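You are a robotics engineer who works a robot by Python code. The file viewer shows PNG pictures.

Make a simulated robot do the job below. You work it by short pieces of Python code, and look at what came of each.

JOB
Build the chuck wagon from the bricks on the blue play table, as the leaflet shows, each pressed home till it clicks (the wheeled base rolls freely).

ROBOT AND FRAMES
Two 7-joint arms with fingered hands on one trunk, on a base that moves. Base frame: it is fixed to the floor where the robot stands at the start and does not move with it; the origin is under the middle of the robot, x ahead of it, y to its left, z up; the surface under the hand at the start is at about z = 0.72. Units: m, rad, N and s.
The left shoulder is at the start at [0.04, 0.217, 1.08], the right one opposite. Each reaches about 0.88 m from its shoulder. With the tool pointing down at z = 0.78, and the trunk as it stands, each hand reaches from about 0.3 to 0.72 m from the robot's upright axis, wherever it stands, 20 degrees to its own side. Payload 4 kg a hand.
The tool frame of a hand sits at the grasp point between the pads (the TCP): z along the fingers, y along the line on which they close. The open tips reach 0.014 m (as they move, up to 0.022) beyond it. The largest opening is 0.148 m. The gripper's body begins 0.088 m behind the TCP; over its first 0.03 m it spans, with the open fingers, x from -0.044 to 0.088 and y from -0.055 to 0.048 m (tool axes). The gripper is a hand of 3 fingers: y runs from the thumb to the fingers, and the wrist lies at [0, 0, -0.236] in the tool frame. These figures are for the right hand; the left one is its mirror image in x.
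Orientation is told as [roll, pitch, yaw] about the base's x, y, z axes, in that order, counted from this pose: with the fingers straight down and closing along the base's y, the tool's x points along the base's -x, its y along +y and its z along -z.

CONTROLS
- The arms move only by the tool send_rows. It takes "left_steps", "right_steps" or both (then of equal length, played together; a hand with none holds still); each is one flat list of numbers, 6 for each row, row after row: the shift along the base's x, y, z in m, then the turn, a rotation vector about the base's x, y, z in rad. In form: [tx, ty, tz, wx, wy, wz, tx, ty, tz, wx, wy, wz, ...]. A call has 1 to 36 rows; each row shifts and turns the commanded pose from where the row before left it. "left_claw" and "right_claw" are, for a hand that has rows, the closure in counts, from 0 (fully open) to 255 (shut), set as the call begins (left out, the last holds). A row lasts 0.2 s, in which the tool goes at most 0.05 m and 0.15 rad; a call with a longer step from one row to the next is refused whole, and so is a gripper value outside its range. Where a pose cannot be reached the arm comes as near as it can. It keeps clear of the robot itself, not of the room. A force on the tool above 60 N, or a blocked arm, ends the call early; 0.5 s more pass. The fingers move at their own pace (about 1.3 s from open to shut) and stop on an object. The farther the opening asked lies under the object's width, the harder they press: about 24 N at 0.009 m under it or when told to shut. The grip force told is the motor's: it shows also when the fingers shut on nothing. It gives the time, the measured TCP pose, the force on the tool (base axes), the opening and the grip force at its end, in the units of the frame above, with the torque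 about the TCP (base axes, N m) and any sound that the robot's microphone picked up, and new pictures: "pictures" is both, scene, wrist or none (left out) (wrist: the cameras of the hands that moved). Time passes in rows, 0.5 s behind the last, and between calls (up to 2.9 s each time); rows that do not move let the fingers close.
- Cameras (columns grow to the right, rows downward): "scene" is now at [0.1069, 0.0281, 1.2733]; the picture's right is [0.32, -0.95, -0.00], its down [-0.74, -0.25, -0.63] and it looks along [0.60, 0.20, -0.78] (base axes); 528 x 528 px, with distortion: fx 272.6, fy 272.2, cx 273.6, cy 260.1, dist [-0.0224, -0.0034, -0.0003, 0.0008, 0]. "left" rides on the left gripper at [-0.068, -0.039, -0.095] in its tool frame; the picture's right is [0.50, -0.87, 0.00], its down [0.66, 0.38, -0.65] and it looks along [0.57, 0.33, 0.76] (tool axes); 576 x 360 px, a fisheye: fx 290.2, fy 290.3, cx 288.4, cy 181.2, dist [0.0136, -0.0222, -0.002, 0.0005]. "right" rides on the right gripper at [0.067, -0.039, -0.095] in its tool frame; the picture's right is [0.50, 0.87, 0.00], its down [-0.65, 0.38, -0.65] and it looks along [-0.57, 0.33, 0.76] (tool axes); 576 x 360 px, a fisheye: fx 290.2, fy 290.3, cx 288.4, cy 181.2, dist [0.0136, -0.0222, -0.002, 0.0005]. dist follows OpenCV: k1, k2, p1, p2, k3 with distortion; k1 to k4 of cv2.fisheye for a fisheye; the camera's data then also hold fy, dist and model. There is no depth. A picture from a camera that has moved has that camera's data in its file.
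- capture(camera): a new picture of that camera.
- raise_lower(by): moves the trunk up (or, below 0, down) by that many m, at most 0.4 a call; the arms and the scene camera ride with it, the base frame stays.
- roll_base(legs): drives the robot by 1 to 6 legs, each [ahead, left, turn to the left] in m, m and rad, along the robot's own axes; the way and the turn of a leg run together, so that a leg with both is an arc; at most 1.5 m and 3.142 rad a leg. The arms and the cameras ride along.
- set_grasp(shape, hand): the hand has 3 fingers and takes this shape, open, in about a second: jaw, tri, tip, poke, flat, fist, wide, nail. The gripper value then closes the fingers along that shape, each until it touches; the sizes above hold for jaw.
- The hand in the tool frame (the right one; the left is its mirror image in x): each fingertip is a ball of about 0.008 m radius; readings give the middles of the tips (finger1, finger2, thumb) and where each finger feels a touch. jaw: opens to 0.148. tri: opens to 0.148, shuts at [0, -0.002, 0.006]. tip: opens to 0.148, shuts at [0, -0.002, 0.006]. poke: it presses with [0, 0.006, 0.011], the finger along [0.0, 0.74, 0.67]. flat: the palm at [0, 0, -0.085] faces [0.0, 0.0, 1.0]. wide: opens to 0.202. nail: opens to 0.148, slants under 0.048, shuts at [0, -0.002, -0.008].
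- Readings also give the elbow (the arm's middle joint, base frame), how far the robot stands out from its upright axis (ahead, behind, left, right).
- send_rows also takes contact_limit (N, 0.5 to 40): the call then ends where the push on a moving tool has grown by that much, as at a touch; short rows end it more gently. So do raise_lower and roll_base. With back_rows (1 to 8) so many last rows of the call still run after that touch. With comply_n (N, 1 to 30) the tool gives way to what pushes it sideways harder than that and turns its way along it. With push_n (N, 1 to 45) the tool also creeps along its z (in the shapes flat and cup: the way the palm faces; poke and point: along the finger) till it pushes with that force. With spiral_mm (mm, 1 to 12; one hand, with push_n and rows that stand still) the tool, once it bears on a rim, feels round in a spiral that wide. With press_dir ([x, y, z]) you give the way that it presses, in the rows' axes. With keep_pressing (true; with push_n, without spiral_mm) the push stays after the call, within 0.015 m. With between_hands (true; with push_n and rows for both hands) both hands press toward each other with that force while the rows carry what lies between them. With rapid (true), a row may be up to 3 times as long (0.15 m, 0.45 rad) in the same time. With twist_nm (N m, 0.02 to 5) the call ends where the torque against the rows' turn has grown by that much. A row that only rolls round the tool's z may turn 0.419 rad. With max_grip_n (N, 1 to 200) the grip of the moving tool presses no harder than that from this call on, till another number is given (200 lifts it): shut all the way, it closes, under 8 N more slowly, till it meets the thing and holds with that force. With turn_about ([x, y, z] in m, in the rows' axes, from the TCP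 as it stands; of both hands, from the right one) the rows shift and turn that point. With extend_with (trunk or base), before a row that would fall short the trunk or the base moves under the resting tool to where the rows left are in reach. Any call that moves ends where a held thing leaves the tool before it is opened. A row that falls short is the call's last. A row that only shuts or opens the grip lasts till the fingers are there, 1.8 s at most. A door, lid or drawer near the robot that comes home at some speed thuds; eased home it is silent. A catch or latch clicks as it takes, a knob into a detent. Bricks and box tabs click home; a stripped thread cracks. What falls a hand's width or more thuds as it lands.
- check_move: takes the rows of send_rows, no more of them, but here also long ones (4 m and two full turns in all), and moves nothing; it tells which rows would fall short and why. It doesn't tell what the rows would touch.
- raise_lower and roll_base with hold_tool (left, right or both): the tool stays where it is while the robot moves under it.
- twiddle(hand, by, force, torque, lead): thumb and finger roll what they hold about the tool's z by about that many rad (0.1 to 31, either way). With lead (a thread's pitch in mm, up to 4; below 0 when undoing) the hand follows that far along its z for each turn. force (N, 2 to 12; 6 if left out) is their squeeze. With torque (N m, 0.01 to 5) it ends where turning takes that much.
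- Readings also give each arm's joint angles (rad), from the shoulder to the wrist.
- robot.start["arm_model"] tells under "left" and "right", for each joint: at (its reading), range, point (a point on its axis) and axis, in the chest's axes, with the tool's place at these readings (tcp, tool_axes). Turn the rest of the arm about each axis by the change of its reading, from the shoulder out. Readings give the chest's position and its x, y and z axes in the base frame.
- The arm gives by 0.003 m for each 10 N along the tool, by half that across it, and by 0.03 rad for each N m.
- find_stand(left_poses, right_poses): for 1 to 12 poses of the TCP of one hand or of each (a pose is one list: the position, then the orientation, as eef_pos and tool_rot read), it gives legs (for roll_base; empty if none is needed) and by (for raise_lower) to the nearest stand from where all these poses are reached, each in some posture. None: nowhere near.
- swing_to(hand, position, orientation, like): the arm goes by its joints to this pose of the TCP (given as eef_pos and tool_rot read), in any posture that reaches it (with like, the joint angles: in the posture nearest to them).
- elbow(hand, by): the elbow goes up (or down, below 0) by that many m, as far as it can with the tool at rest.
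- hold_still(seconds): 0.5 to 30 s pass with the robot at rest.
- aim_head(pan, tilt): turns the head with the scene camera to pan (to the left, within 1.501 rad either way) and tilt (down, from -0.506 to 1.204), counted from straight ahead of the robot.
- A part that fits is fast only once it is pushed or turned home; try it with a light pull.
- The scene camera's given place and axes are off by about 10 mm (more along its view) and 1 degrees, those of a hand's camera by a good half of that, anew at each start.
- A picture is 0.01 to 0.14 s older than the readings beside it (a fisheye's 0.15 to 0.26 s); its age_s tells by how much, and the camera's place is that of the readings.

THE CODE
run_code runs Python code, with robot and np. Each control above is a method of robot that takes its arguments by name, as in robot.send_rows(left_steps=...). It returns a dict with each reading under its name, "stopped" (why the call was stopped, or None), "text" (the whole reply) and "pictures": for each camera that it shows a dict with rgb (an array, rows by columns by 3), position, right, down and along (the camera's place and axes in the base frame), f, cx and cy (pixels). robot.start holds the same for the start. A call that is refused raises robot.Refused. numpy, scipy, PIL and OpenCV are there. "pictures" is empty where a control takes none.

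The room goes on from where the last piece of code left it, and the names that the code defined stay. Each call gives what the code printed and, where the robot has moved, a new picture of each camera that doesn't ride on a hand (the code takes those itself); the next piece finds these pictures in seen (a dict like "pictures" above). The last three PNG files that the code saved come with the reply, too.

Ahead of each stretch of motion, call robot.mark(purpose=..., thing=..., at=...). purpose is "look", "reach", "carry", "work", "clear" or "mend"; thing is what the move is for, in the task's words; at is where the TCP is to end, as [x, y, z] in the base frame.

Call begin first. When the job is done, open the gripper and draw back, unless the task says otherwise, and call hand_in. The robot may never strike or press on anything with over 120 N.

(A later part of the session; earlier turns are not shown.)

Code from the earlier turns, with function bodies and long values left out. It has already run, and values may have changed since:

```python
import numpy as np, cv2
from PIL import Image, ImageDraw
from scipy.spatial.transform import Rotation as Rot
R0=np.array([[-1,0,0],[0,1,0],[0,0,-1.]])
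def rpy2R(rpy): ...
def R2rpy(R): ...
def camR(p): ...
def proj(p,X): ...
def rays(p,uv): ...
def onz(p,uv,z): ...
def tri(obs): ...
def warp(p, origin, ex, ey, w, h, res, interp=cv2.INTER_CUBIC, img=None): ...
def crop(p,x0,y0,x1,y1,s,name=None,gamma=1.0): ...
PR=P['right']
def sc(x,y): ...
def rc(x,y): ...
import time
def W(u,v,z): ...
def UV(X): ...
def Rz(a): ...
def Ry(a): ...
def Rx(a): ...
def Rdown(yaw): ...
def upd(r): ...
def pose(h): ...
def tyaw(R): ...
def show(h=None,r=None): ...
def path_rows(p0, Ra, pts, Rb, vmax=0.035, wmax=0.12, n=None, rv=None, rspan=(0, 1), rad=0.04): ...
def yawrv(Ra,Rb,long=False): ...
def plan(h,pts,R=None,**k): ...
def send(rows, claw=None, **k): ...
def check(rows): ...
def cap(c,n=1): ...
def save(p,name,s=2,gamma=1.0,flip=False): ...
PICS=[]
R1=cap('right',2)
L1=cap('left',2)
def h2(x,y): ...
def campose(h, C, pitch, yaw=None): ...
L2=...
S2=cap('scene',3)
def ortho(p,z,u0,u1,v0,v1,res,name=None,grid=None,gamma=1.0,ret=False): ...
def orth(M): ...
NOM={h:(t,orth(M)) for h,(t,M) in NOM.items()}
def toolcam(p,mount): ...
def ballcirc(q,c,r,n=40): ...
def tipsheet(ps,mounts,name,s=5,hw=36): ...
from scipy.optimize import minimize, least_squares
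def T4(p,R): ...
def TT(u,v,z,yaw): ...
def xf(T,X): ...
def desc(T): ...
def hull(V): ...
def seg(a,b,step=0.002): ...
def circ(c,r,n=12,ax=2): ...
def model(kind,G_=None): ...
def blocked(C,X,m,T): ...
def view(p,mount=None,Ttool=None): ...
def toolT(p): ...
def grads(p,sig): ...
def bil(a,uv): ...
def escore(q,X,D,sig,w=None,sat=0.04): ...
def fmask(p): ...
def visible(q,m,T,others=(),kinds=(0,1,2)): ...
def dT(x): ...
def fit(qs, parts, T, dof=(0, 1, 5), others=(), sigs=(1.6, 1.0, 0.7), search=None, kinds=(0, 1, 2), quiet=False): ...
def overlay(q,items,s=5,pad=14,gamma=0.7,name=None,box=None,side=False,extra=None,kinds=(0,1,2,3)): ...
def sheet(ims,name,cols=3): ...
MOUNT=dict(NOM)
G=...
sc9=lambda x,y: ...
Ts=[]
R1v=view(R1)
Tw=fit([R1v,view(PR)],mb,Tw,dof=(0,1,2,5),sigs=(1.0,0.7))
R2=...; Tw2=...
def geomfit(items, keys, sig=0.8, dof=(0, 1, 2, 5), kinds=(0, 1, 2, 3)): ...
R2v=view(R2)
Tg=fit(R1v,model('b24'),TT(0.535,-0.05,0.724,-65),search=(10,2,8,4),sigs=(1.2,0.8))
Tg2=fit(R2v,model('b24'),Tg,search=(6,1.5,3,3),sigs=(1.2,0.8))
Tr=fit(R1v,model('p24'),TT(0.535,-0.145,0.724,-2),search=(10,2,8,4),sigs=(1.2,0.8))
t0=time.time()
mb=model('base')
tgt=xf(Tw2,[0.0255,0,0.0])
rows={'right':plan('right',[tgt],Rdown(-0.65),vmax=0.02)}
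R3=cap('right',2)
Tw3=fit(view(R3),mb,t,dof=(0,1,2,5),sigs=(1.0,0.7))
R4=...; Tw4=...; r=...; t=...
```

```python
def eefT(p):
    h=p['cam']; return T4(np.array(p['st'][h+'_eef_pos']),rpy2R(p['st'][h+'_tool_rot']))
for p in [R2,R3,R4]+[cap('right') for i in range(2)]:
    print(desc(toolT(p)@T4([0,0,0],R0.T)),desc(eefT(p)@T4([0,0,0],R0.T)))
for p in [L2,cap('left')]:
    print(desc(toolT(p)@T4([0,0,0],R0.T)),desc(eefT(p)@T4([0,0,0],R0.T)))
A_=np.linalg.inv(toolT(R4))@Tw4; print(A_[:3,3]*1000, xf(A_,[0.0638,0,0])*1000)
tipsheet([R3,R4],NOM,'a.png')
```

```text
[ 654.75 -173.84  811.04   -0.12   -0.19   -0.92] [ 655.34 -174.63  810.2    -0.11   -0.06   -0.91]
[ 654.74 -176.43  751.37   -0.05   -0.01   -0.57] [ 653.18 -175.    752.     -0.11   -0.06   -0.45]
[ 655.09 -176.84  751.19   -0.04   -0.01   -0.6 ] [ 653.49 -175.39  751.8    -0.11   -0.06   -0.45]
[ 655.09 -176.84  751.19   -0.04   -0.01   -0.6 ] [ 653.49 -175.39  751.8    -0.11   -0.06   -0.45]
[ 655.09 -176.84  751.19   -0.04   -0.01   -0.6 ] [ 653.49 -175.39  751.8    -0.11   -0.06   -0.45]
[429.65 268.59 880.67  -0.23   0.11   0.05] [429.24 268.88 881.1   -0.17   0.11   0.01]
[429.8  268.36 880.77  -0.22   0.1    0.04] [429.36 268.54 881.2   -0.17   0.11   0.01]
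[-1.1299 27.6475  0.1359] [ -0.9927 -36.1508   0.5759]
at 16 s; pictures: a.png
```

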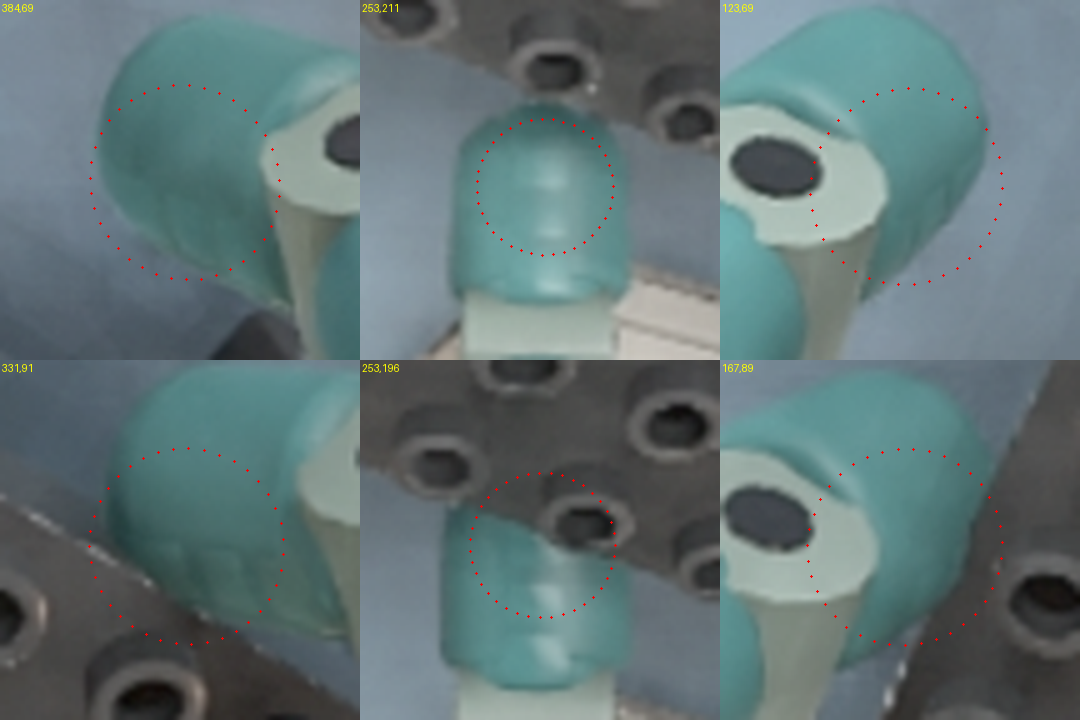

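```python
def reachtest(h,uvz,yaws):
    p,Ra=pose(h); y0=tyaw(Ra); out=[]
    for y in yaws:
        d=W(*uvz)-p; dy=np.radians(y-y0); n=4
        rows=np.tile(np.r_[d/n,0,0,dy/n],(n,1))
        t=robot.check_move(**{h+'_steps':[float(x) for x in rows.ravel()]})['text'].split('\n')[0]
        out.append((y,'ok' if 'every row' in t else t[t.find('('):][:70]))
    print(h,uvz,[o for o in out if o[1]!='ok'],'ok:',[o[0] for o in out if o[1]=='ok'])
reachtest('right',(0.414,-0.035,0.775),[-90,-60,-30,0,30,60,90,120,150,180,210,240,270])
reachtest('right',(0.438,0.02,0.83),[-90,-60,-30,0,30,60,90,120,150,180,210,240,270])
reachtest('left',(0.414,-0.035,0.775),[-120,-90,-60,-30,0,30,60,90,120,150,180,210])
reachtest('left',(0.438,-0.09,0.83),[-240,-210,-180,-150,-120,-90,-60,-30,0,30,60,90,120])
```

```text
right (0.414, -0.035, 0.775) [(-90, '(row 3: joint 5, 7 at its end (1 is at the shoulder); short by 0.035 m'), (-60, '(row 4: joint 5, 7 at its end (1 is at the shoulder); short by 0.056 m')] ok: [-30, 0, 30, 60, 90, 120, 150, 180, 210, 240, 270]
right (0.438, 0.02, 0.83) [(-90, '(row 3: joint 5, 7 at its end (1 is at the shoulder); short by 0.033 m'), (-60, '(row 4: joint 5, 7 at its end (1 is at the shoulder); short by 0.051 m')] ok: [-30, 0, 30, 60, 90, 120, 150, 180, 210, 240, 270]
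left (0.414, -0.035, 0.775) [] ok: [-120, -90, -60, -30, 0, 30, 60, 90, 120, 150, 180, 210]
left (0.438, -0.09, 0.83) [(-240, '(row 3: joint 7 at its end (1 is at the shoulder); short by 0.027 m an'), (-210, '(row 4: joint 7 at its end (1 is at the shoulder); short by 0.079 m an'), (-180, '(row 4: joint 7 at its end (1 is at the shoulder); short by 0.032 m an')] ok: [-150, -120, -90, -60, -30, 0, 30, 60, 90, 120]
at 16 s; pictures: scene
```

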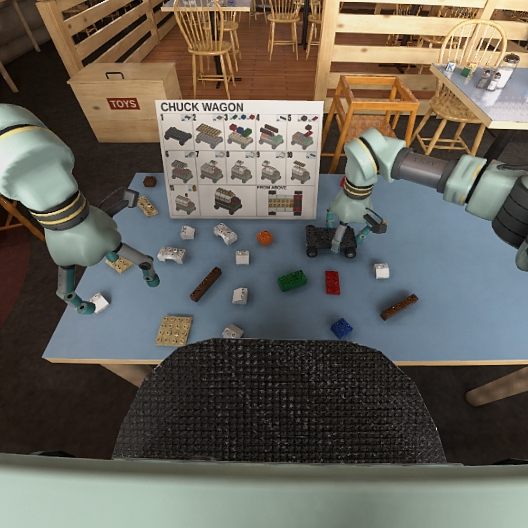

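```python
def avgT(p):
    a,b=toolT({k:v for k,v in p.items() if k!='T'}),eefT(p)
    return T4((a[:3,3]+b[:3,3])/2,Rot.from_matrix([a[:3,:3],b[:3,:3]]).mean().as_matrix())
for p in PICS:
    if p['cam']!='scene': p['T']=avgT(p)
_cap=cap
def cap(c,n=1):
    p=_cap(c,n)
    if c!='scene': p['T']=avgT(p)
    return p
p0,_=pose('right'); z0=p0[2]
tgt=W(0.435,-0.062,z0+0.005)
rows={'right':plan('right',[p0+[0,0,0.055],W(0.435,-0.062,z0+0.055),tgt],Rdown(0.2),vmax=0.03,rad=0.022)}
if check(rows):
    robot.mark(purpose='carry',thing='the wheeled base',at=W(0.435,-0.062,z0).tolist())
    r=send(rows); show('right',r)
    R5=cap('right',2); save(R5,'a.png',gamma=0.7)
    r=send({'right':np.tile([0,0,-0.002,0,0,0],(4,1))},contact_limit=2.5); show('right',r)
```

```text
{'right': 'every row is in reach'}
right uvz [ 0.4361 -0.0615  0.7582] rpy [ 0.29 -0.11  0.24] F [-0.4, -0.2, -0.8] T [-0.01, -0.04, -0.01] open 0.0671 grip 10.7 j [1.356, 0.407, -1.62, 2.14, -2.426, 1.895, 2.697]
    tips [[0.0331, 0.0193, 0.006], [-0.041, 0.0238, 0.0062], [0.0004, -0.0403, 0.0052]] {'right_touch': [[0.0266, 0.0184, 0.0066], [-0.0363, 0.0232, 0.0066], [-0.0001, -0.0341, 0.0058]]}
t 19.2 stopped None
right uvz [ 0.4358 -0.0613  0.7518] rpy [ 0.46 -0.11  0.47] F [0.5, -0.1, 0.8] T [0.0, 0.03, 0.02] open 0.0671 grip 9.9 j [1.342, 0.408, -1.627, 2.136, -2.438, 1.885, 2.697]
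    tips [[0.0331, 0.0193, 0.006], [-0.0415, 0.0242, 0.0058], [0.0003, -0.0394, 0.005]] {'right_touch': [[0.0268, 0.0192, 0.0059], [-0.037, 0.0239, 0.0057], [0.0, -0.0336, 0.0049]]}
t 20.5 stopped None
at 21 s; pictures: scene, a.png
```

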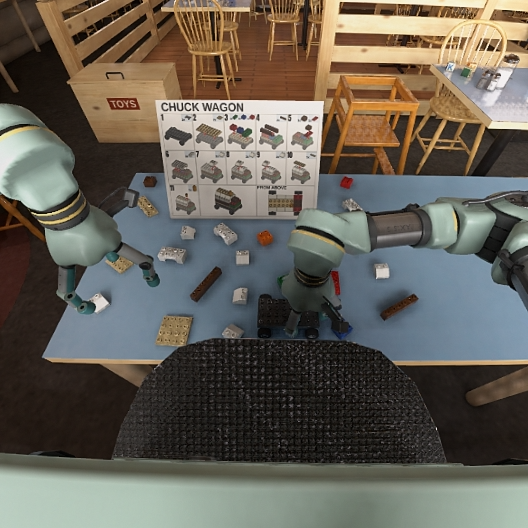

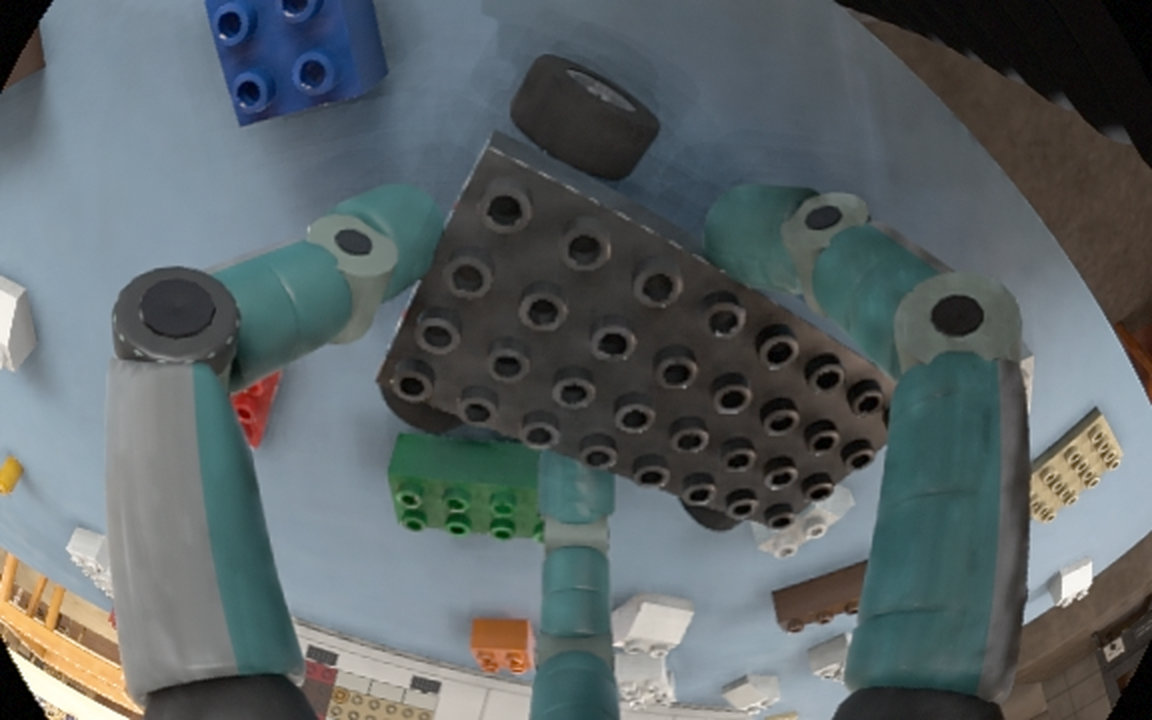

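```python
robot.mark(purpose='clear',thing='the wheeled base',at=W(0.47,-0.24,0.86).tolist())
r=send({'right':np.zeros((1,6))},claw={'right':95}); show('right',r)
R6=cap('right',2)
p0,_=pose('right')
Tp=TT(0.4105,0.205,0.721,-2)
tl=W(0.4105,0.208,0.785)
rows={'right':plan('right',[p0+[0,0,0.07],W(0.47,-0.24,0.86)],Rdown(25),rad=0.04,rspan=(0.25,1))}
rows['left']=plan('left',[tl],Rdown(-2),n=len(rows['right']))
if check(rows):
    robot.mark(purpose='reach',thing='first tan 4x4 plate',at=tl.tolist())
    r=send(rows,claw={'left':92}); show(r=r)
    L3=cap('left',3); R7=cap('right',3); save(L3,'a.png',gamma=0.8); save(R7,'b.png',gamma=0.8)
    m44=model('p44')
    t=fit(view(L3),m44,Tp,search=(8,1.5,2,2),sigs=(1.4,0.8)); Tp=fit(view(L3),m44,t,dof=(0,1,2,5),sigs=(1.0,0.7))
    Tw=fit(view(R6),mb,TT(0.438,-0.034,0.751,-90),search=(6,1,2,2),sigs=(1.4,0.8)); Tw=fit(view(R6),mb,Tw,dof=range(6),sigs=(1.0,0.7))
    t=fit(view(R7),mb,Tw,search=(6,1,2,2),sigs=(1.2,0.8)); t=fit(view(R7),mb,t,dof=(0,1,2,5),sigs=(1.0,0.7))
```

```text
right uvz [ 0.4349 -0.0622  0.7496] rpy [ 0.46 -0.11  0.47] F [-0.1, 0.3, 0.6] T [0.01, 0.0, 0.01] open 0.0933 grip 0.1 j [1.34, 0.408, -1.628, 2.136, -2.44, 1.885, 2.698]
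    tips [[0.0468, 0.0273, 0.0052], [-0.0475, 0.0282, 0.0059], [-0.0001, -0.0546, 0.0062]] {}
t 21.9 stopped None
{'right': 'every row is in reach', 'left': 'every row is in reach'}
left uvz [0.4095 0.2084 0.7852] rpy [ 0.34  0.06 -1.71] F [-0.3, 0.4, 0.5] T [0.04, -0.02, 0.01] open 0.0947 grip 0.1 j [1.433, 0.925, -1.627, 2.398, -2.339, 1.85, -0.705]
    tips [[-0.0481, 0.0272, 0.0059], [0.0479, 0.0286, 0.006], [-0.0002, -0.0545, 0.006]] {}
right uvz [ 0.4718 -0.2397  0.8614] rpy [ 0.11 -0.11 24.48] F [0.1, 0.4, 0.1] T [-0.03, 0.02, 0.03] open 0.093 grip 0.0 j [1.679, 0.915, -1.632, 2.19, -2.108, 1.881, 1.817]
    tips [[0.0468, 0.0273, 0.0052], [-0.0478, 0.0268, 0.0053], [-0.0001, -0.0534, 0.0052]] {}
t 25.0 stopped None
fit p44 [413.82 198.66 721.     0.     0.    -2.06] n 560 score 0.154
fit p44 [412.24 198.88 717.97   0.     0.    -1.94] n 560 score 0.154
fit base [436.93 -32.98 751.     0.     0.   -90.04] n 974 score 0.720
fit base [437.07 -32.8  750.86   0.02   0.82 -89.62] n 972 score 0.741
fit base [438.2  -35.68 750.81   0.02   0.82 -89.37] n 947 score 0.699
fit base [438.3  -34.26 749.84   0.02   0.82 -89.42] n 947 score 0.673
at 25 s; pictures: scene, a.png, b.png
```

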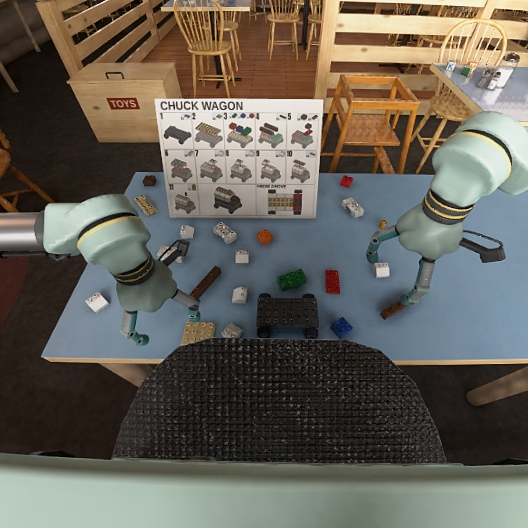

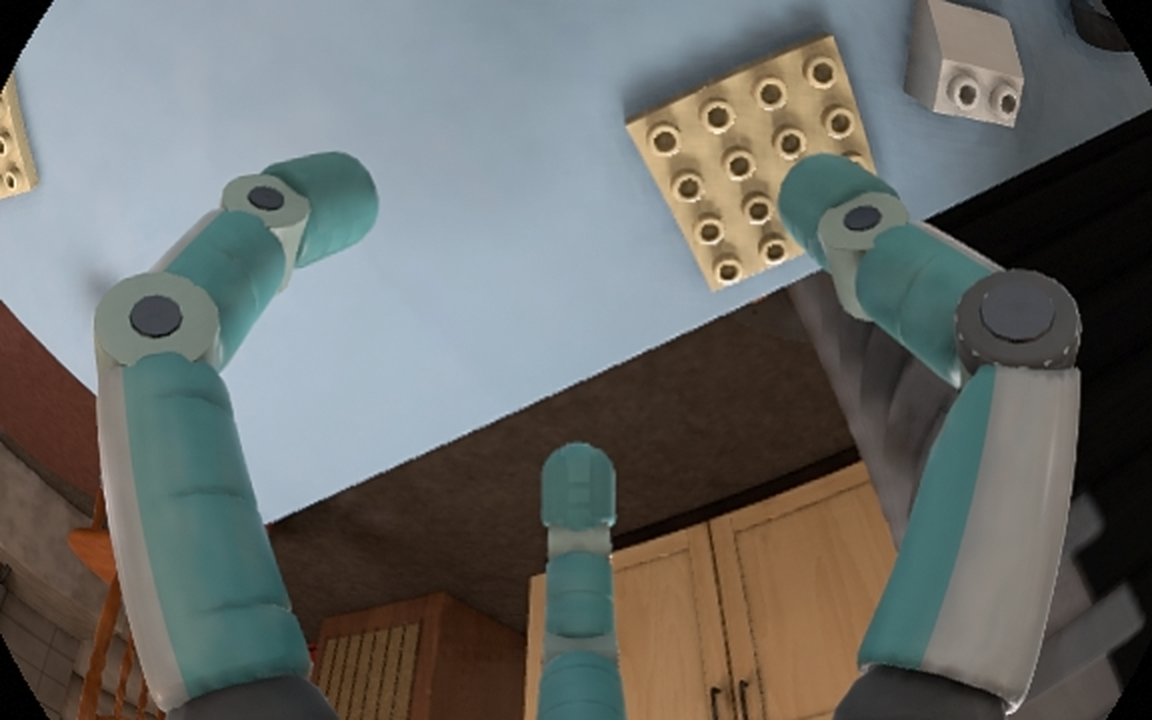

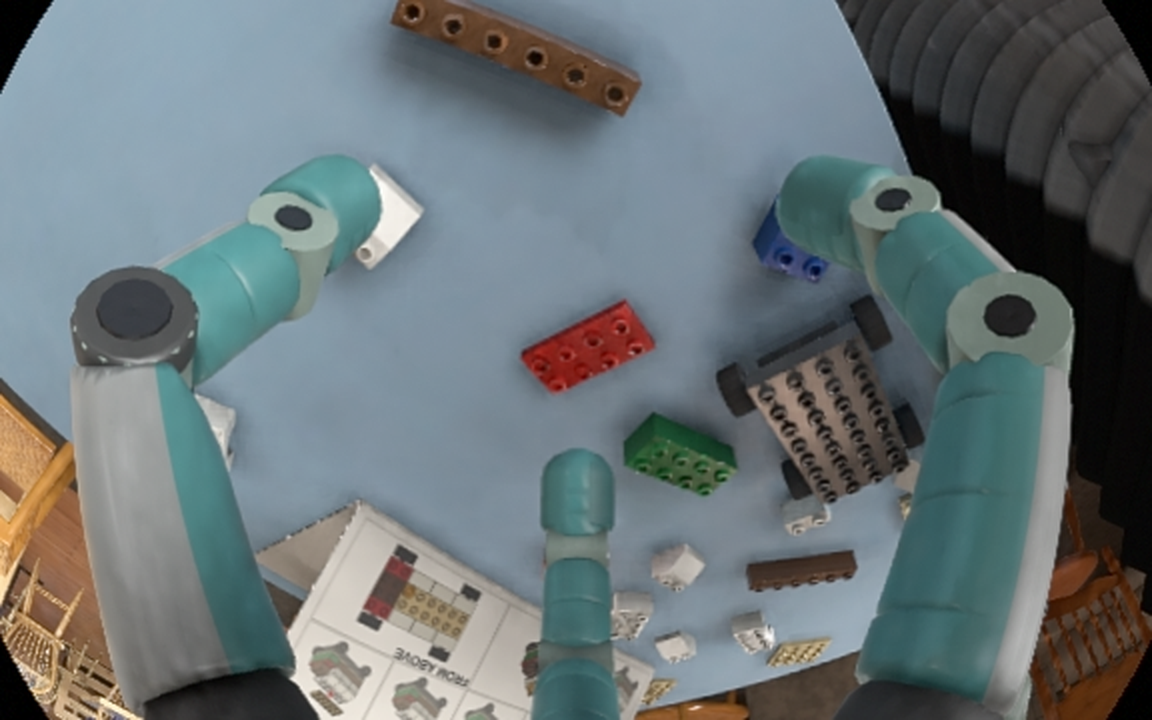

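```python
c=onz(view(L3),[h2(663,139),h2(822,72),h2(728,271)],0.729); print(UV(c))
c0=UV((c[1]+c[2])/2)
t=fit(view(L3),m44,TT(c0[0],c0[1],0.72,-2),search=(4,1,4,2),sigs=(1.4,0.8)); Tp=fit(view(L3),m44,t,dof=(0,1,2,5),sigs=(1.0,0.7))
ms=model('slope')
c=onz(view(L3),[h2(966,92),h2(1008,102)],0.7435); print(UV(c))
S3=cap('scene',3)
a=ortho(S2,0.735,0.36,1.0,-0.4,0.5,0.0012,ret=True); b=ortho(S3,0.735,0.36,1.0,-0.4,0.5,0.0012,ret=True)
Image.fromarray(np.hstack([a,b])).save('a.png')
overlay(view(L3),[(m44,Tp)],s=5,name='b.png')
```

```text
[[0.4212 0.1743 0.729 ]
 [0.4187 0.1263 0.729 ]
 [0.373  0.1761 0.729 ]]
fit p44 [395.44 151.29 720.     0.     0.    -2.39] n 416 score 1.075
fit p44 [395.3  151.26 719.65   0.     0.    -2.41] n 416 score 1.045
[[0.4032 0.0914 0.7435]
 [0.3952 0.0775 0.7435]]
at 25 s; pictures: a.png, b.png
```

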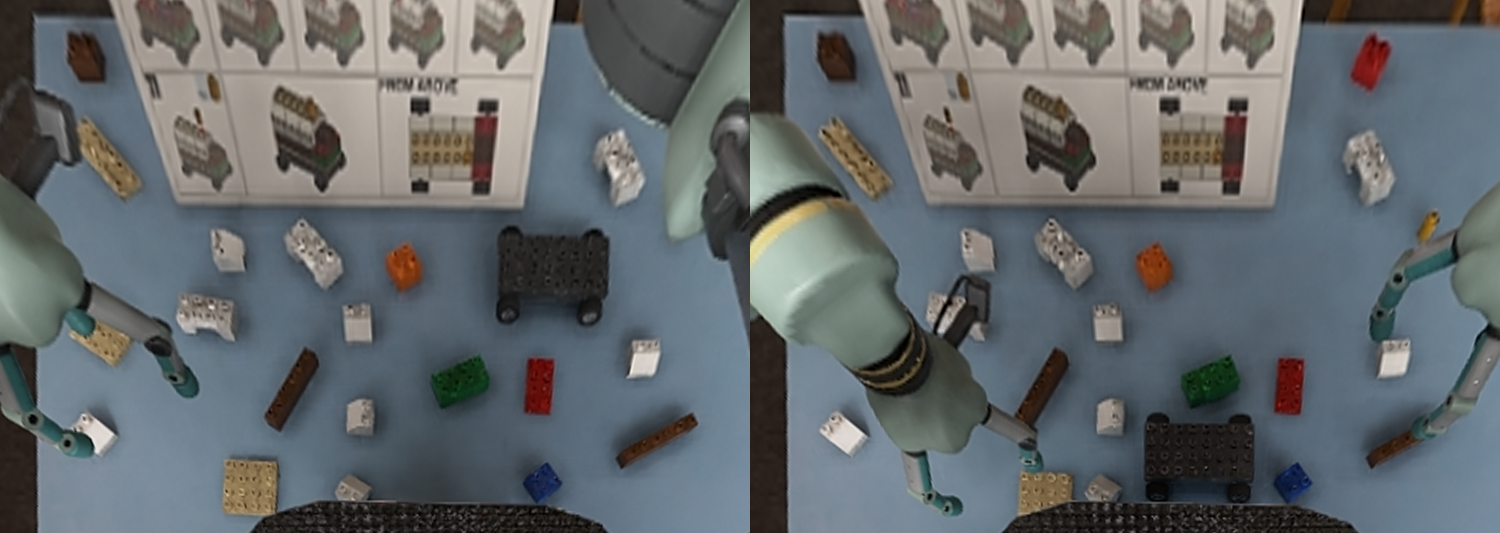

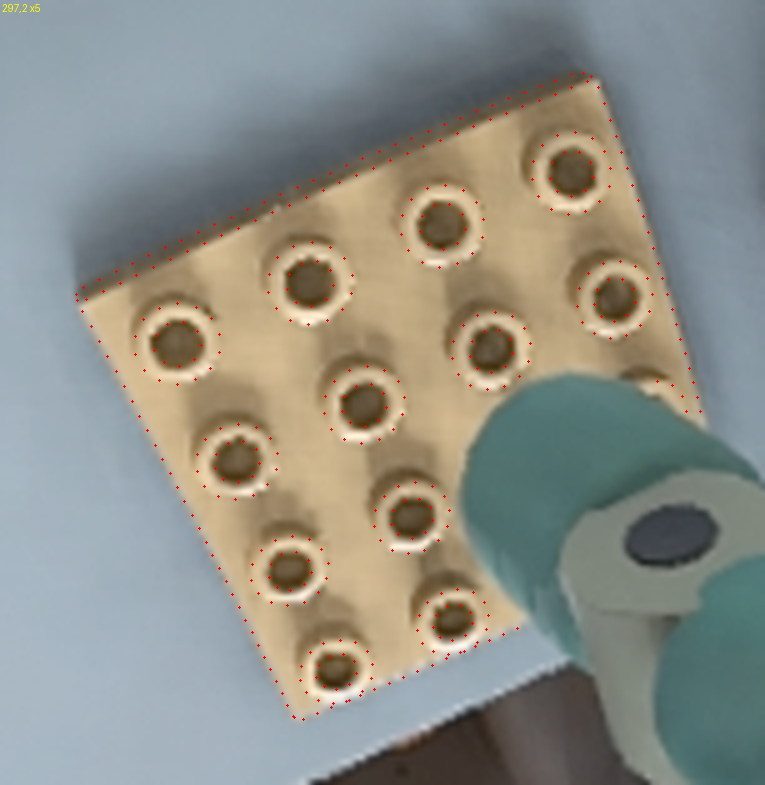

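```python
Tr=fit(view(R7),model('p24'),Tr@dT([0,0,-3,0,0,0]),search=(5,1,2,2),sigs=(1.2,0.8))
geomfit([('p44',Tp,view(L3)),('p24',Tr,view(R7))],{'hp':0.0005})
m44=model('p44'); Tp=fit(view(L3),m44,Tp,dof=(0,1,2,5),sigs=(1.0,0.7))
print('edge',UV(onz(view(L3),[h2(300,512),h2(600,372),h2(960,204)],Tp[2,3])))
tl=xf(Tp,[0,-0.002,0]); tl[2]=0.748
rows={'left':plan('left',[np.r_[tl[:2],0.775],tl],Rdown(-62.4),vmax=0.025,rad=0.02,rspan=(0,0.8))}
if check(rows):
    robot.mark(purpose='reach',thing='first tan 4x4 plate',at=[tl[0],tl[1],0.735])
    r=send(rows); show('left',r)
    L4=cap('left',3); save(L4,'a.png',gamma=0.8)
    t=fit(view(L4),m44,Tp,search=(8,1,2,2),sigs=(1.4,0.8)); Tp4=fit(view(L4),m44,t,dof=(0,1,2,5),sigs=(1.0,0.7))
```

```text
fit p24 [ 533.79 -143.11  721.      0.      0.     -3.37] n 328 score 0.799
hp 5.3 [1.864 1.869 1.875 1.878 1.881 1.88  1.875]
fit p44 [395.29 151.26 719.14   0.     0.    -2.41] n 416 score 1.046
edge [[0.345  0.4259 0.7191]
 [0.3497 0.2357 0.7191]
 [0.351  0.0901 0.7191]]
{'left': 'every row is in reach'}
left uvz [0.3959 0.1492 0.7504] rpy [ -0.23  -0.06 -62.73] F [0.3, 0.0, -0.6] T [0.02, 0.01, -0.03] open 0.0947 grip 0.1 j [1.482, 0.716, -1.841, 2.393, -2.37, 1.672, -1.459]
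    tips [[-0.0481, 0.0272, 0.0059], [0.0479, 0.0286, 0.006], [-0.0002, -0.0545, 0.006]] {}
t 27.9 stopped None
fit p44 [391.02 147.22 719.14   0.     0.    -2.21] n 521 score 0.880
fit p44 [390.99 148.21 717.39   0.     0.    -2.17] n 521 score 0.954
at 28 s; pictures: scene, a.png
```

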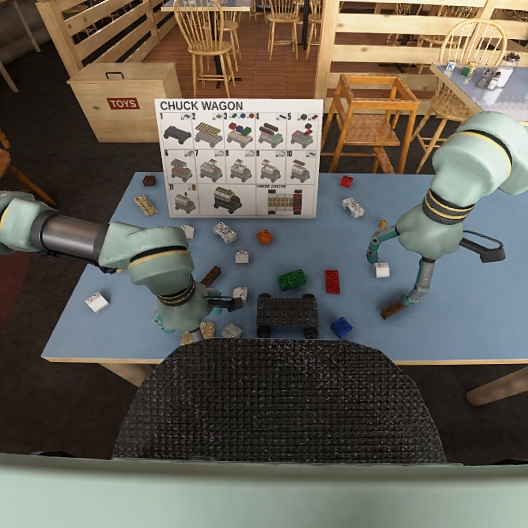

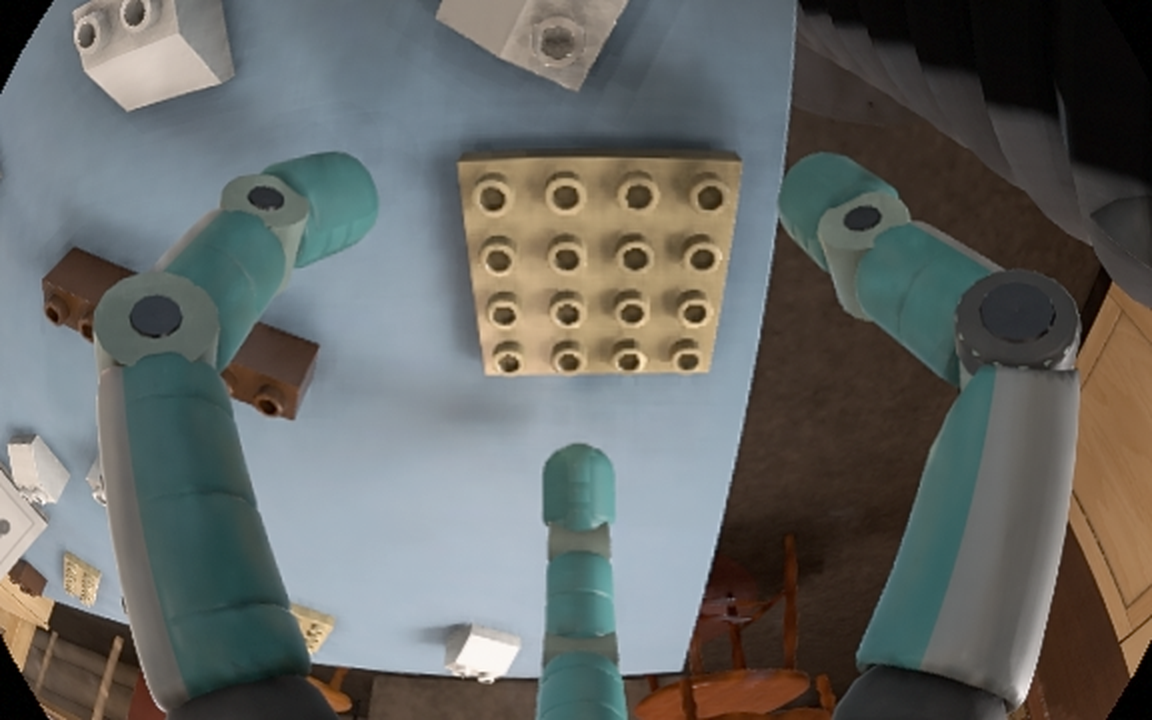

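```python
lib4=r'''
def addobs(p,name,m,T,others=(),w=1.0,six=True):
    q=view(p)
    if six: T=fit(q,m,T,dof=range(6),others=others,sigs=(0.9,0.7),quiet=True)
    ok=visible(q,m,T,others); X=m['X'][ok]; X=X[::max(1,len(X)//14)]
    OBS[(p['id'],name)]=(p,name,X,proj(q,xf(T,X)),w)
    s=escore(q,xf(T,m['X'][ok]),m['D'][ok]@T[:3,:3].T,0.7)/ok.sum()
    return round(s,2),int(ok.sum())
def ba(extra=None,verbose=True):
    global ZT
    obs=list(OBS.values()); names=sorted({o[1] for o in obs}); vids=sorted({o[0]['id'] for o in obs})
    def unpack(x):
        M={h:(NOM[h][0]+x[6*i:6*i+3]*1e-3,Rot.from_rotvec(np.radians(x[6*i+3:6*i+6])).as_matrix()@NOM[h][1]) for i,h in enumerate(['left','right'])}
        zt=x[12]*1e-3; k=13; O={}
        for n in names:
            b=desc(OBJ[n][1]); O[n]=TT((b[0]+x[k])*1e-3,(b[1]+x[k+1])*1e-3,zt+(DECK+x[-1]*1e-3 if OBJ[n][0]['kind']=='base' else 0),b[5]+x[k+2]); k+=3
        V={i:toolT(PICS[i])@dT(x[k+6*j:k+6*j+6]) for j,i in enumerate(vids)}
        return M,zt,O,V,x[k:-1].reshape(-1,6)
    def res(x):
        M,zt,O,V,e=unpack(x); r=[]
        for p,n,X,uv,w in obs: r.append(((proj(view(p,M[p['cam']],V[p['id']]),xf(O[n],X))-uv)*w/0.9).ravel())
        r.append((e/[0.8,0.8,0.8,0.08,0.08,0.08]).ravel()); r.append(x[:12]/np.tile([5,5,5,0.6,0.6,0.6],2)); r.append([(x[12]-720)/5,x[-1]/2])
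        if extra: r.append(extra(M,zt,O,V))
        return np.concatenate(r)
    x0=np.zeros(14+3*len(names)+6*len(vids)); x0[12]=720
    s=least_squares(res,x0,loss='soft_l1',max_nfev=40); M,zt,O,V,e=unpack(s.x)
    if verbose: print('mount L',s.x[:6].round(2),'R',s.x[6:12].round(2),'zt',zt,'deck',DECK+s.x[-1]*1e-3,'rms',np.sqrt(np.mean(s.fun**2)).round(2),'pose rms',e.std(0).round(2))
    MOUNT.update(M); ZT=zt
    for n in names: OBJ[n]=(OBJ[n][0],O[n])
    return M,zt,O,V
'''
open('lib4.py','w').write(lib4); exec(lib4)
G['hp']=0.005; OBS={}; OBJ={}; DECK=0.031
MD={k:model(k) for k in ['p44','p24','p26','b24','b22','b16','arch','slope','round','base']}
def locate(p,name,kind=None,T=None,search=(6,1.5,3,3),others=(),add=True,w=1.0):
    if kind: OBJ[name]=(MD[kind],T)
    m,T=OBJ[name]; q=view(p)
    t=fit(q,m,T,search=search,sigs=(1.3,0.8),others=others,quiet=True); t=fit(q,m,t,dof=(0,1,2,5),sigs=(0.9,0.7),others=others,quiet=True)
    print(p['id'],name,desc(t),addobs(p,name,m,t,others,w) if add else '')
    return t
locate(L2,'a_old','p44',TT(.410,.205,.718,-2)); locate(L1,'a_old',w=0.5)
locate(L3,'tanA','p44',Tp); locate(L4,'tanA')
locate(R1,'w_old','base',Tw2,w=0.6); locate(R2,'w_old'); locate(R3,'w_old')
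locate(R6,'wagon','base',TT(.437,-.033,.751,-89.6)); locate(R7,'wagon',w=0.5)
locate(R1,'green','b24',TT(.531,-.046,.721,-66.5),w=0.6); locate(R2,'green'); locate(R7,'green',w=0.6); locate(R3,'green',w=0.5)
locate(R1,'redpl','p24',Tr,w=0.6); locate(R7,'redpl')
def extra(M,zt,O,V):
    # the base between the right fingers: middle at x=-4.7 mm, end face at y=-33.7 mm
    A=np.linalg.inv(T4(*M['right'][::1][:1],M['right'][1]))
    Tt=T4(M['right'][0],M['right'][1])@HELD4; e=xf(Tt,[0.0638,0,0]); c=Tt[:3,3]
    return np.array([(c[0]+0.0047)/0.0005,(e[1]+0.0340)/0.001])
Tw4=fit(view(R4),MD['base'],T4(Tw4[:3,3],Tw4[:3,:3]),dof=range(6),sigs=(1.0,0.7))
q=view(R4); HELD4=np.linalg.inv(T4(q['position'],camR(q)))@Tw4
t0=time.time(); M,zt,O,V=ba(extra); print(time.time()-t0)
for n in O: print(n,desc(O[n]))
print('plate in tool',(np.linalg.inv(V[L4['id']])@O['tanA'])[:3,3]*1000, desc(V[L4['id']]))
tipsheet([R4,L4],MOUNT,'a.png')
```

```text
7 a_old [409.91 205.01 718.13   0.     0.    -2.02] (np.float64(0.97), 560)
5 a_old [410.23 205.57 710.57   0.     0.    -1.82] (np.float64(0.62), 560)
17 tanA [395.3  151.26 719.45   0.     0.    -2.4 ] (np.float64(1.05), 416)
20 tanA [390.99 148.18 717.71   0.     0.    -2.17] (np.float64(0.96), 520)
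4 w_old [ 655.04 -149.27  751.83    0.      0.    -90.9 ] (np.float64(0.38), 989)
9 w_old [ 655.6  -150.75  752.66    0.      0.    -90.64] (np.float64(0.79), 996)
10 w_old [ 655.49 -151.51  750.59    0.      0.    -90.85] (np.float64(0.83), 986)
16 wagon [436.63 -33.2  751.45   0.     0.   -90.02] (np.float64(0.74), 971)
18 wagon [437.97 -37.73 752.51   0.     0.   -89.62] (np.float64(0.68), 946)
4 green [529.8  -44.78 723.26   0.     0.   -66.04] (np.float64(0.48), 349)
9 green [530.63 -43.4  720.04   0.     0.   -66.15] (np.float64(0.92), 343)
18 green [532.21 -45.18 720.35   0.     0.   -67.31] (np.float64(0.72), 334)
10 green [530.17 -42.62 717.3    0.     0.   -66.57] (np.float64(0.94), 146)
4 redpl [ 533.07 -140.4   717.1     0.      0.     -2.84] (np.float64(0.66), 328)
18 redpl [ 533.21 -143.89  721.96    0.      0.     -3.35] (np.float64(0.78), 328)
fit base [ 655.67 -148.48  751.32    0.12    0.32  -90.65] n 853 score 0.839
mount L [ 3.45  1.39 -0.16 -0.13  0.6  -0.14] R [-3.4   3.27 -0.46  0.38  0.06  0.25] zt 0.7195989215255963 deck 0.031354843338301824 rms 0.24 pose rms [0.23 0.77 0.5  0.02 0.01 0.01]
10.606431007385254
a_old [404.33 206.8  719.6    0.     0.    -1.73]
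green [534.92 -42.3  719.6    0.     0.   -66.76]
redpl [ 536.36 -139.68  719.6     0.      0.     -3.37]
tanA [390.18 152.88 719.6    0.     0.    -2.12]
w_old [ 659.33 -148.78  750.95    0.      0.    -90.86]
wagon [440.62 -32.8  750.95   0.     0.   -90.06]
plate in tool [ 6.2129 -3.8381 30.0422] [ 396.52  149.23  749.64 -179.77    0.11  117.26]
at 28 s; pictures: a.png
```

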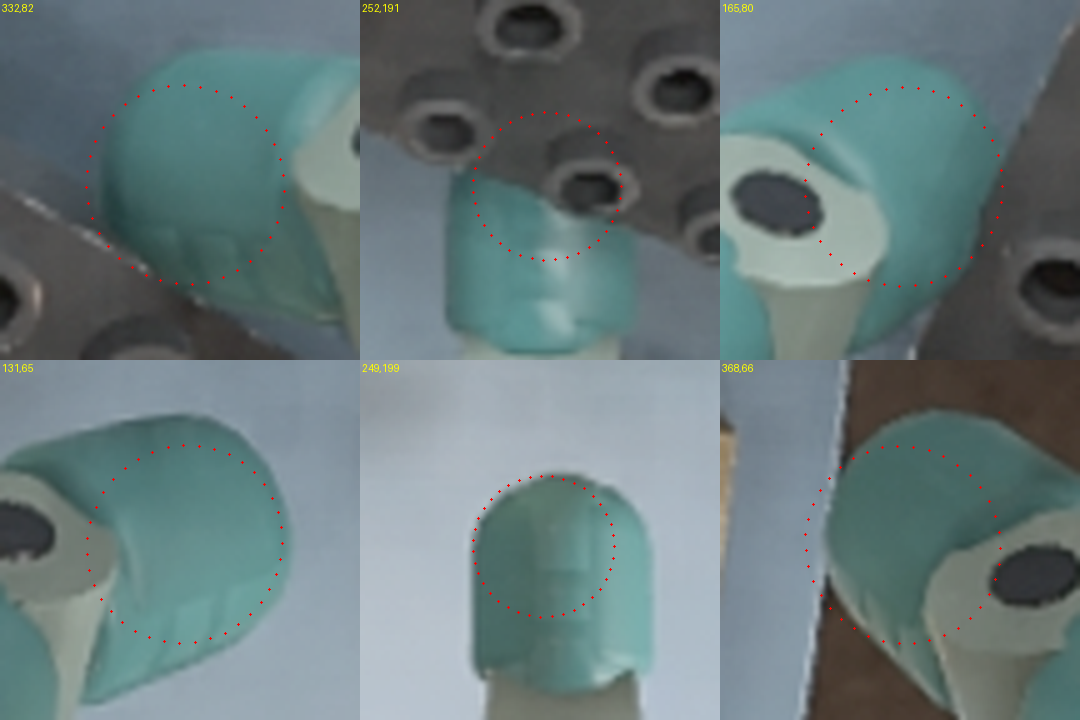

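```python
def outline(p,i):
    h=p['cam']; q=toolcam(p,MOUNT[h]); c=np.array(p['st'][h+'_fingertips'][i]); rad=np.r_[c[:2]/np.linalg.norm(c[:2]),0]
    c2=c+rad*0.002; uv=proj(q,c2)[0]; back=proj(q,c2+rad*0.006-[0,0,0.015])[0]; a0=np.arctan2(*(uv-back)[::-1])
    rp=290*0.0095/np.linalg.norm(c2-q['position']); gx,gy=grads(p,0.8); out=[]
    for a in a0+np.radians(np.arange(-75,76,15)):
        d=np.array([np.cos(a),np.sin(a)]); rs=np.arange(rp-7,rp+7,0.1); pts=uv+np.outer(rs,d)
        g=np.linalg.norm(bil(gx,pts)*d[0]+bil(gy,pts)*d[1],axis=1); k=np.argmax(g)
        if g[k]>0.03 and 0<k<len(rs)-1: out.append(pts[k])
    return c,np.array(out)
TIPO=[(p,)+outline(p,i) for p in [L2,L3,L4,L1,R2,R3,R6,R7,R1] for i in range(3)]
TIPO=[t for t in TIPO if len(t[2])>5]
def tipres(M,par):
    r=[]
    for p,c,uv in TIPO:
        q=toolcam(p,M[p['cam']]); rad=np.r_[c[:2]/np.linalg.norm(c[:2]),0]; c2=c+rad*par[0]*1e-3+[0,0,par[1]*1e-3]
        d=rays(q,uv); v=c2-q['position']; r.append(np.linalg.norm(np.cross(d,v),axis=1)*1e3-par[2])
    return np.concatenate(r)
def f(x):
    M={h:(NOM[h][0]+x[6*i:6*i+3]*1e-3,Rot.from_rotvec(np.radians(x[6*i+3:6*i+6])).as_matrix()@NOM[h][1]) for i,h in enumerate(['left','right'])}
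    return np.r_[tipres(M,x[12:])/0.5,x[:12]/np.tile([5,5,5,0.6,0.6,0.6],2)]
s=least_squares(f,np.r_[np.zeros(12),2,0,9.5],loss='soft_l1'); print(s.x.round(2),np.median(np.abs(s.fun))*0.5); TIPPAR=s.x[12:]
def extra(M,zt,O,V):
    Tt=T4(M['right'][0],M['right'][1])@HELD4; e=xf(Tt,[0.0638,0,0]); c=Tt[:3,3]
    r=tipres(M,[TIPPAR[0],TIPPAR[1],TIPPAR[2]])
    return np.r_[(c[0]+0.0047)/0.0005,(e[1]+0.0340)/0.0015,r/1.5]
M,zt,O,V=ba(extra)
for n in O: print(n,desc(O[n]))
print('plate in tool',(np.linalg.inv(V[L4['id']])@O['tanA'])[:3,3]*1000, desc(V[L4['id']]))
tipsheet([R3,L4],MOUNT,'a.png')
```

```text
[ 2.05  2.65  0.32  0.07  1.14 -0.03 -2.41  4.73 -0.32  1.23 -0.39  0.15  2.29 -1.37 10.35] 0.2799399769565927
mount L [ 2.77  2.11 -0.14 -0.12  0.76 -0.01] R [-3.48  2.97 -0.39  0.43  0.05  0.04] zt 0.7196951281940458 deck 0.031266323850943335 rms 0.34 pose rms [0.27 0.98 0.51 0.01 0.01 0.01]
a_old [404.11 207.71 719.7    0.     0.    -1.85]
green [534.41 -42.88 719.7    0.     0.   -66.55]
redpl [ 536.23 -140.06  719.7     0.      0.     -3.14]
tanA [390.79 153.35 719.7    0.     0.    -2.26]
w_old [ 659.2  -148.76  750.96    0.      0.    -90.62]
wagon [440.28 -33.65 750.96   0.     0.   -89.82]
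plate in tool [ 5.8158 -2.973  29.8938] [ 396.18  149.65  749.59 -179.77    0.11  117.26]
at 28 s; pictures: a.png
```

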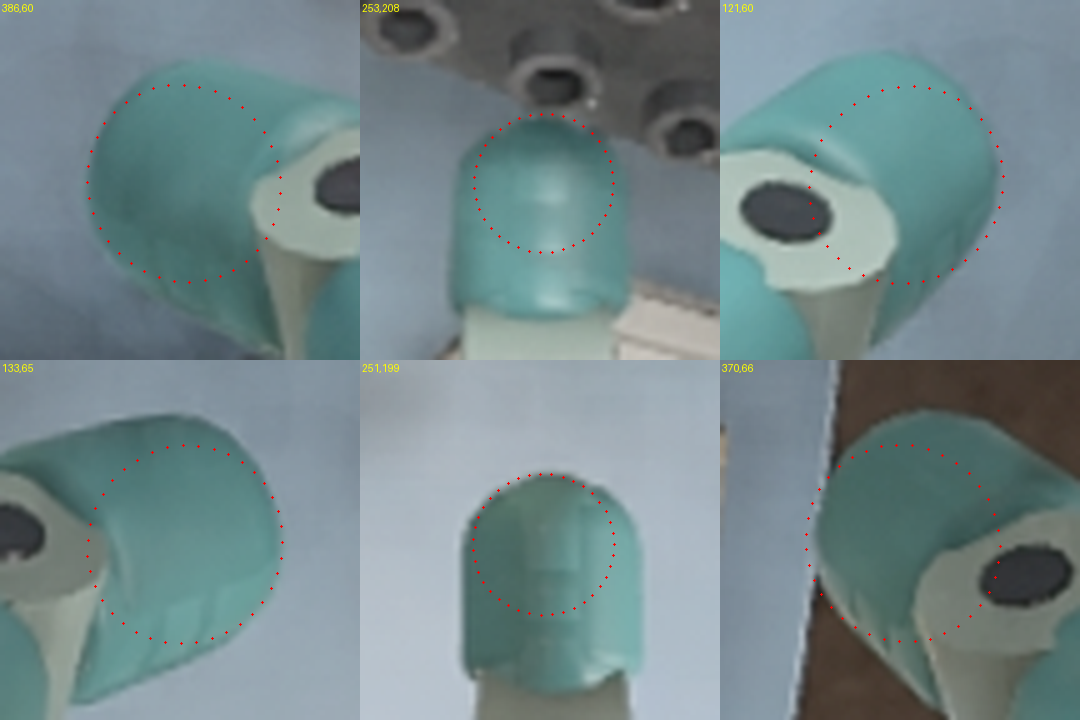

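```python
cur=V[L4['id']]
d=W(0.3908,0.151,0.739)-cur[:3,3]
rows=np.r_[np.tile(np.r_[d/2,0,0,np.radians(0.4)/2],(2,1)),np.tile([0,0,-0.001,0,0,0],(9,1))]
robot.mark(purpose='reach',thing='first tan 4x4 plate',at=W(0.3908,0.151,0.734).tolist())
r=send({'left':rows},contact_limit=2.5); show('left',r)
L5=cap('left',2); save(L5,'a.png',gamma=0.8); print(desc(toolT(L5)))
t=locate(L5,'tanA',search=(2,1,1,1))
```

```text
STOPPED stopped in row 7 (left hand): the force on the tool changed by as much as was asked; the commanded pose now lies on the row's line, as far along as the tool got
left uvz [0.3912 0.1515 0.7344] rpy [ -0.06  -0.11 -62.21] F [-0.2, 0.4, 0.9] T [0.01, 0.0, 0.0] open 0.0947 grip 0.1 j [1.449, 0.714, -1.864, 2.398, -2.417, 1.663, -1.431]
    tips [[-0.0481, 0.0272, 0.0059], [0.0479, 0.0286, 0.006], [-0.0002, -0.0545, 0.006]] {'left_touch': [None, [0.0498, 0.0306, 0.0153], None]}
t 29.9 stopped stopped in row 7 (left hand): the force on the tool changed by as much as was asked; the commanded pose now lies on the row's line, as far along as the tool got
[ 391.72  150.6   734.56 -179.91    0.1   117.82]
21 tanA [392.21 153.37 720.31   0.     0.    -2.16] (np.float64(0.97), 515)
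at 30 s; pictures: scene, a.png
```

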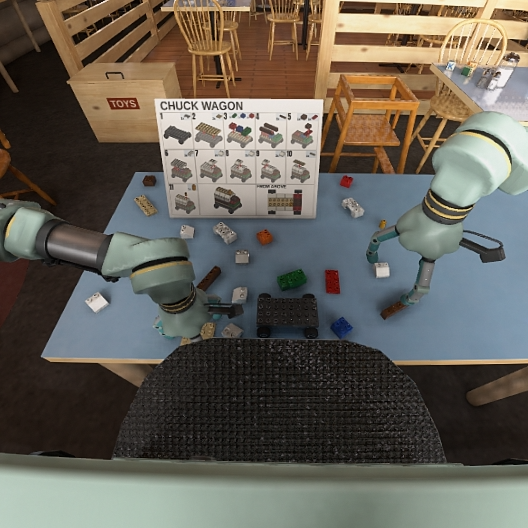

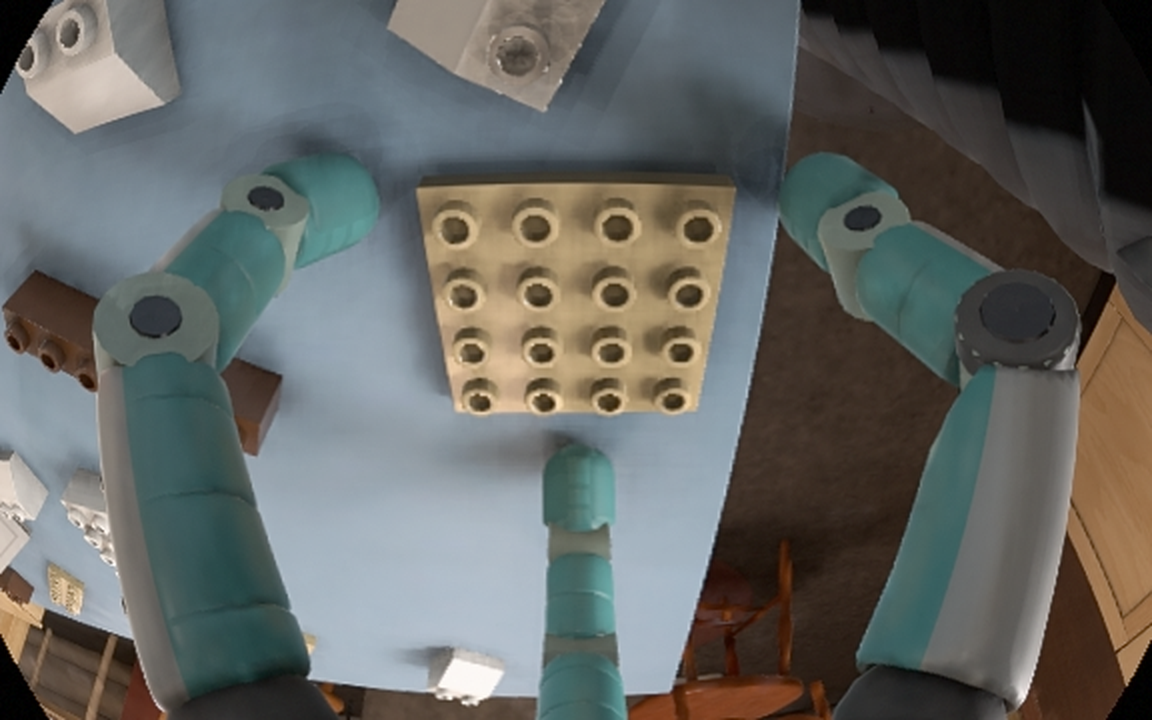

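```python
r=send({'left':np.zeros((1,6))},claw={'left':255},max_grip_n=7); show('left',r)
L6=cap('left',2); save(L6,'a.png',gamma=0.8)
def held(p,m,T,search=(5,1,4,2),others=()):
    q=view(p); t=fit(q,m,T,search=search,sigs=(1.3,0.8),quiet=True,others=others); t=fit(q,m,t,dof=(0,1,2,5),sigs=(0.9,),quiet=True,others=others); return fit(q,m,t,dof=range(6),sigs=(0.9,0.7),others=others)
Th=held(L6,MD['p44'],OBJ['tanA'][1]); HELD=np.linalg.inv(toolT(L6))@Th; print(HELD[:3,3]*1000)
```

```text
left uvz [0.3911 0.1517 0.7346] rpy [ -0.17  -0.11 -62.21] F [-0.8, -0.3, 0.8] T [-0.05, -0.01, 0.0] open 0.0684 grip 5.2 j [1.449, 0.716, -1.864, 2.398, -2.416, 1.663, -1.431]
    tips [[-0.0388, 0.0219, 0.006], [0.0343, 0.0188, 0.0052], [-0.0002, -0.0432, 0.0063]] {'left_touch': [[-0.0357, 0.0175, 0.0088], [0.0277, 0.0165, 0.0084], [-0.0032, -0.0385, 0.0101]]}
t 31.6 stopped None
fit p44 [392.08 153.46 719.93   0.25  -0.26  -2.41] n 501 score 0.959
[ 2.0985  1.7038 14.8467]
at 32 s; pictures: scene, a.png
```

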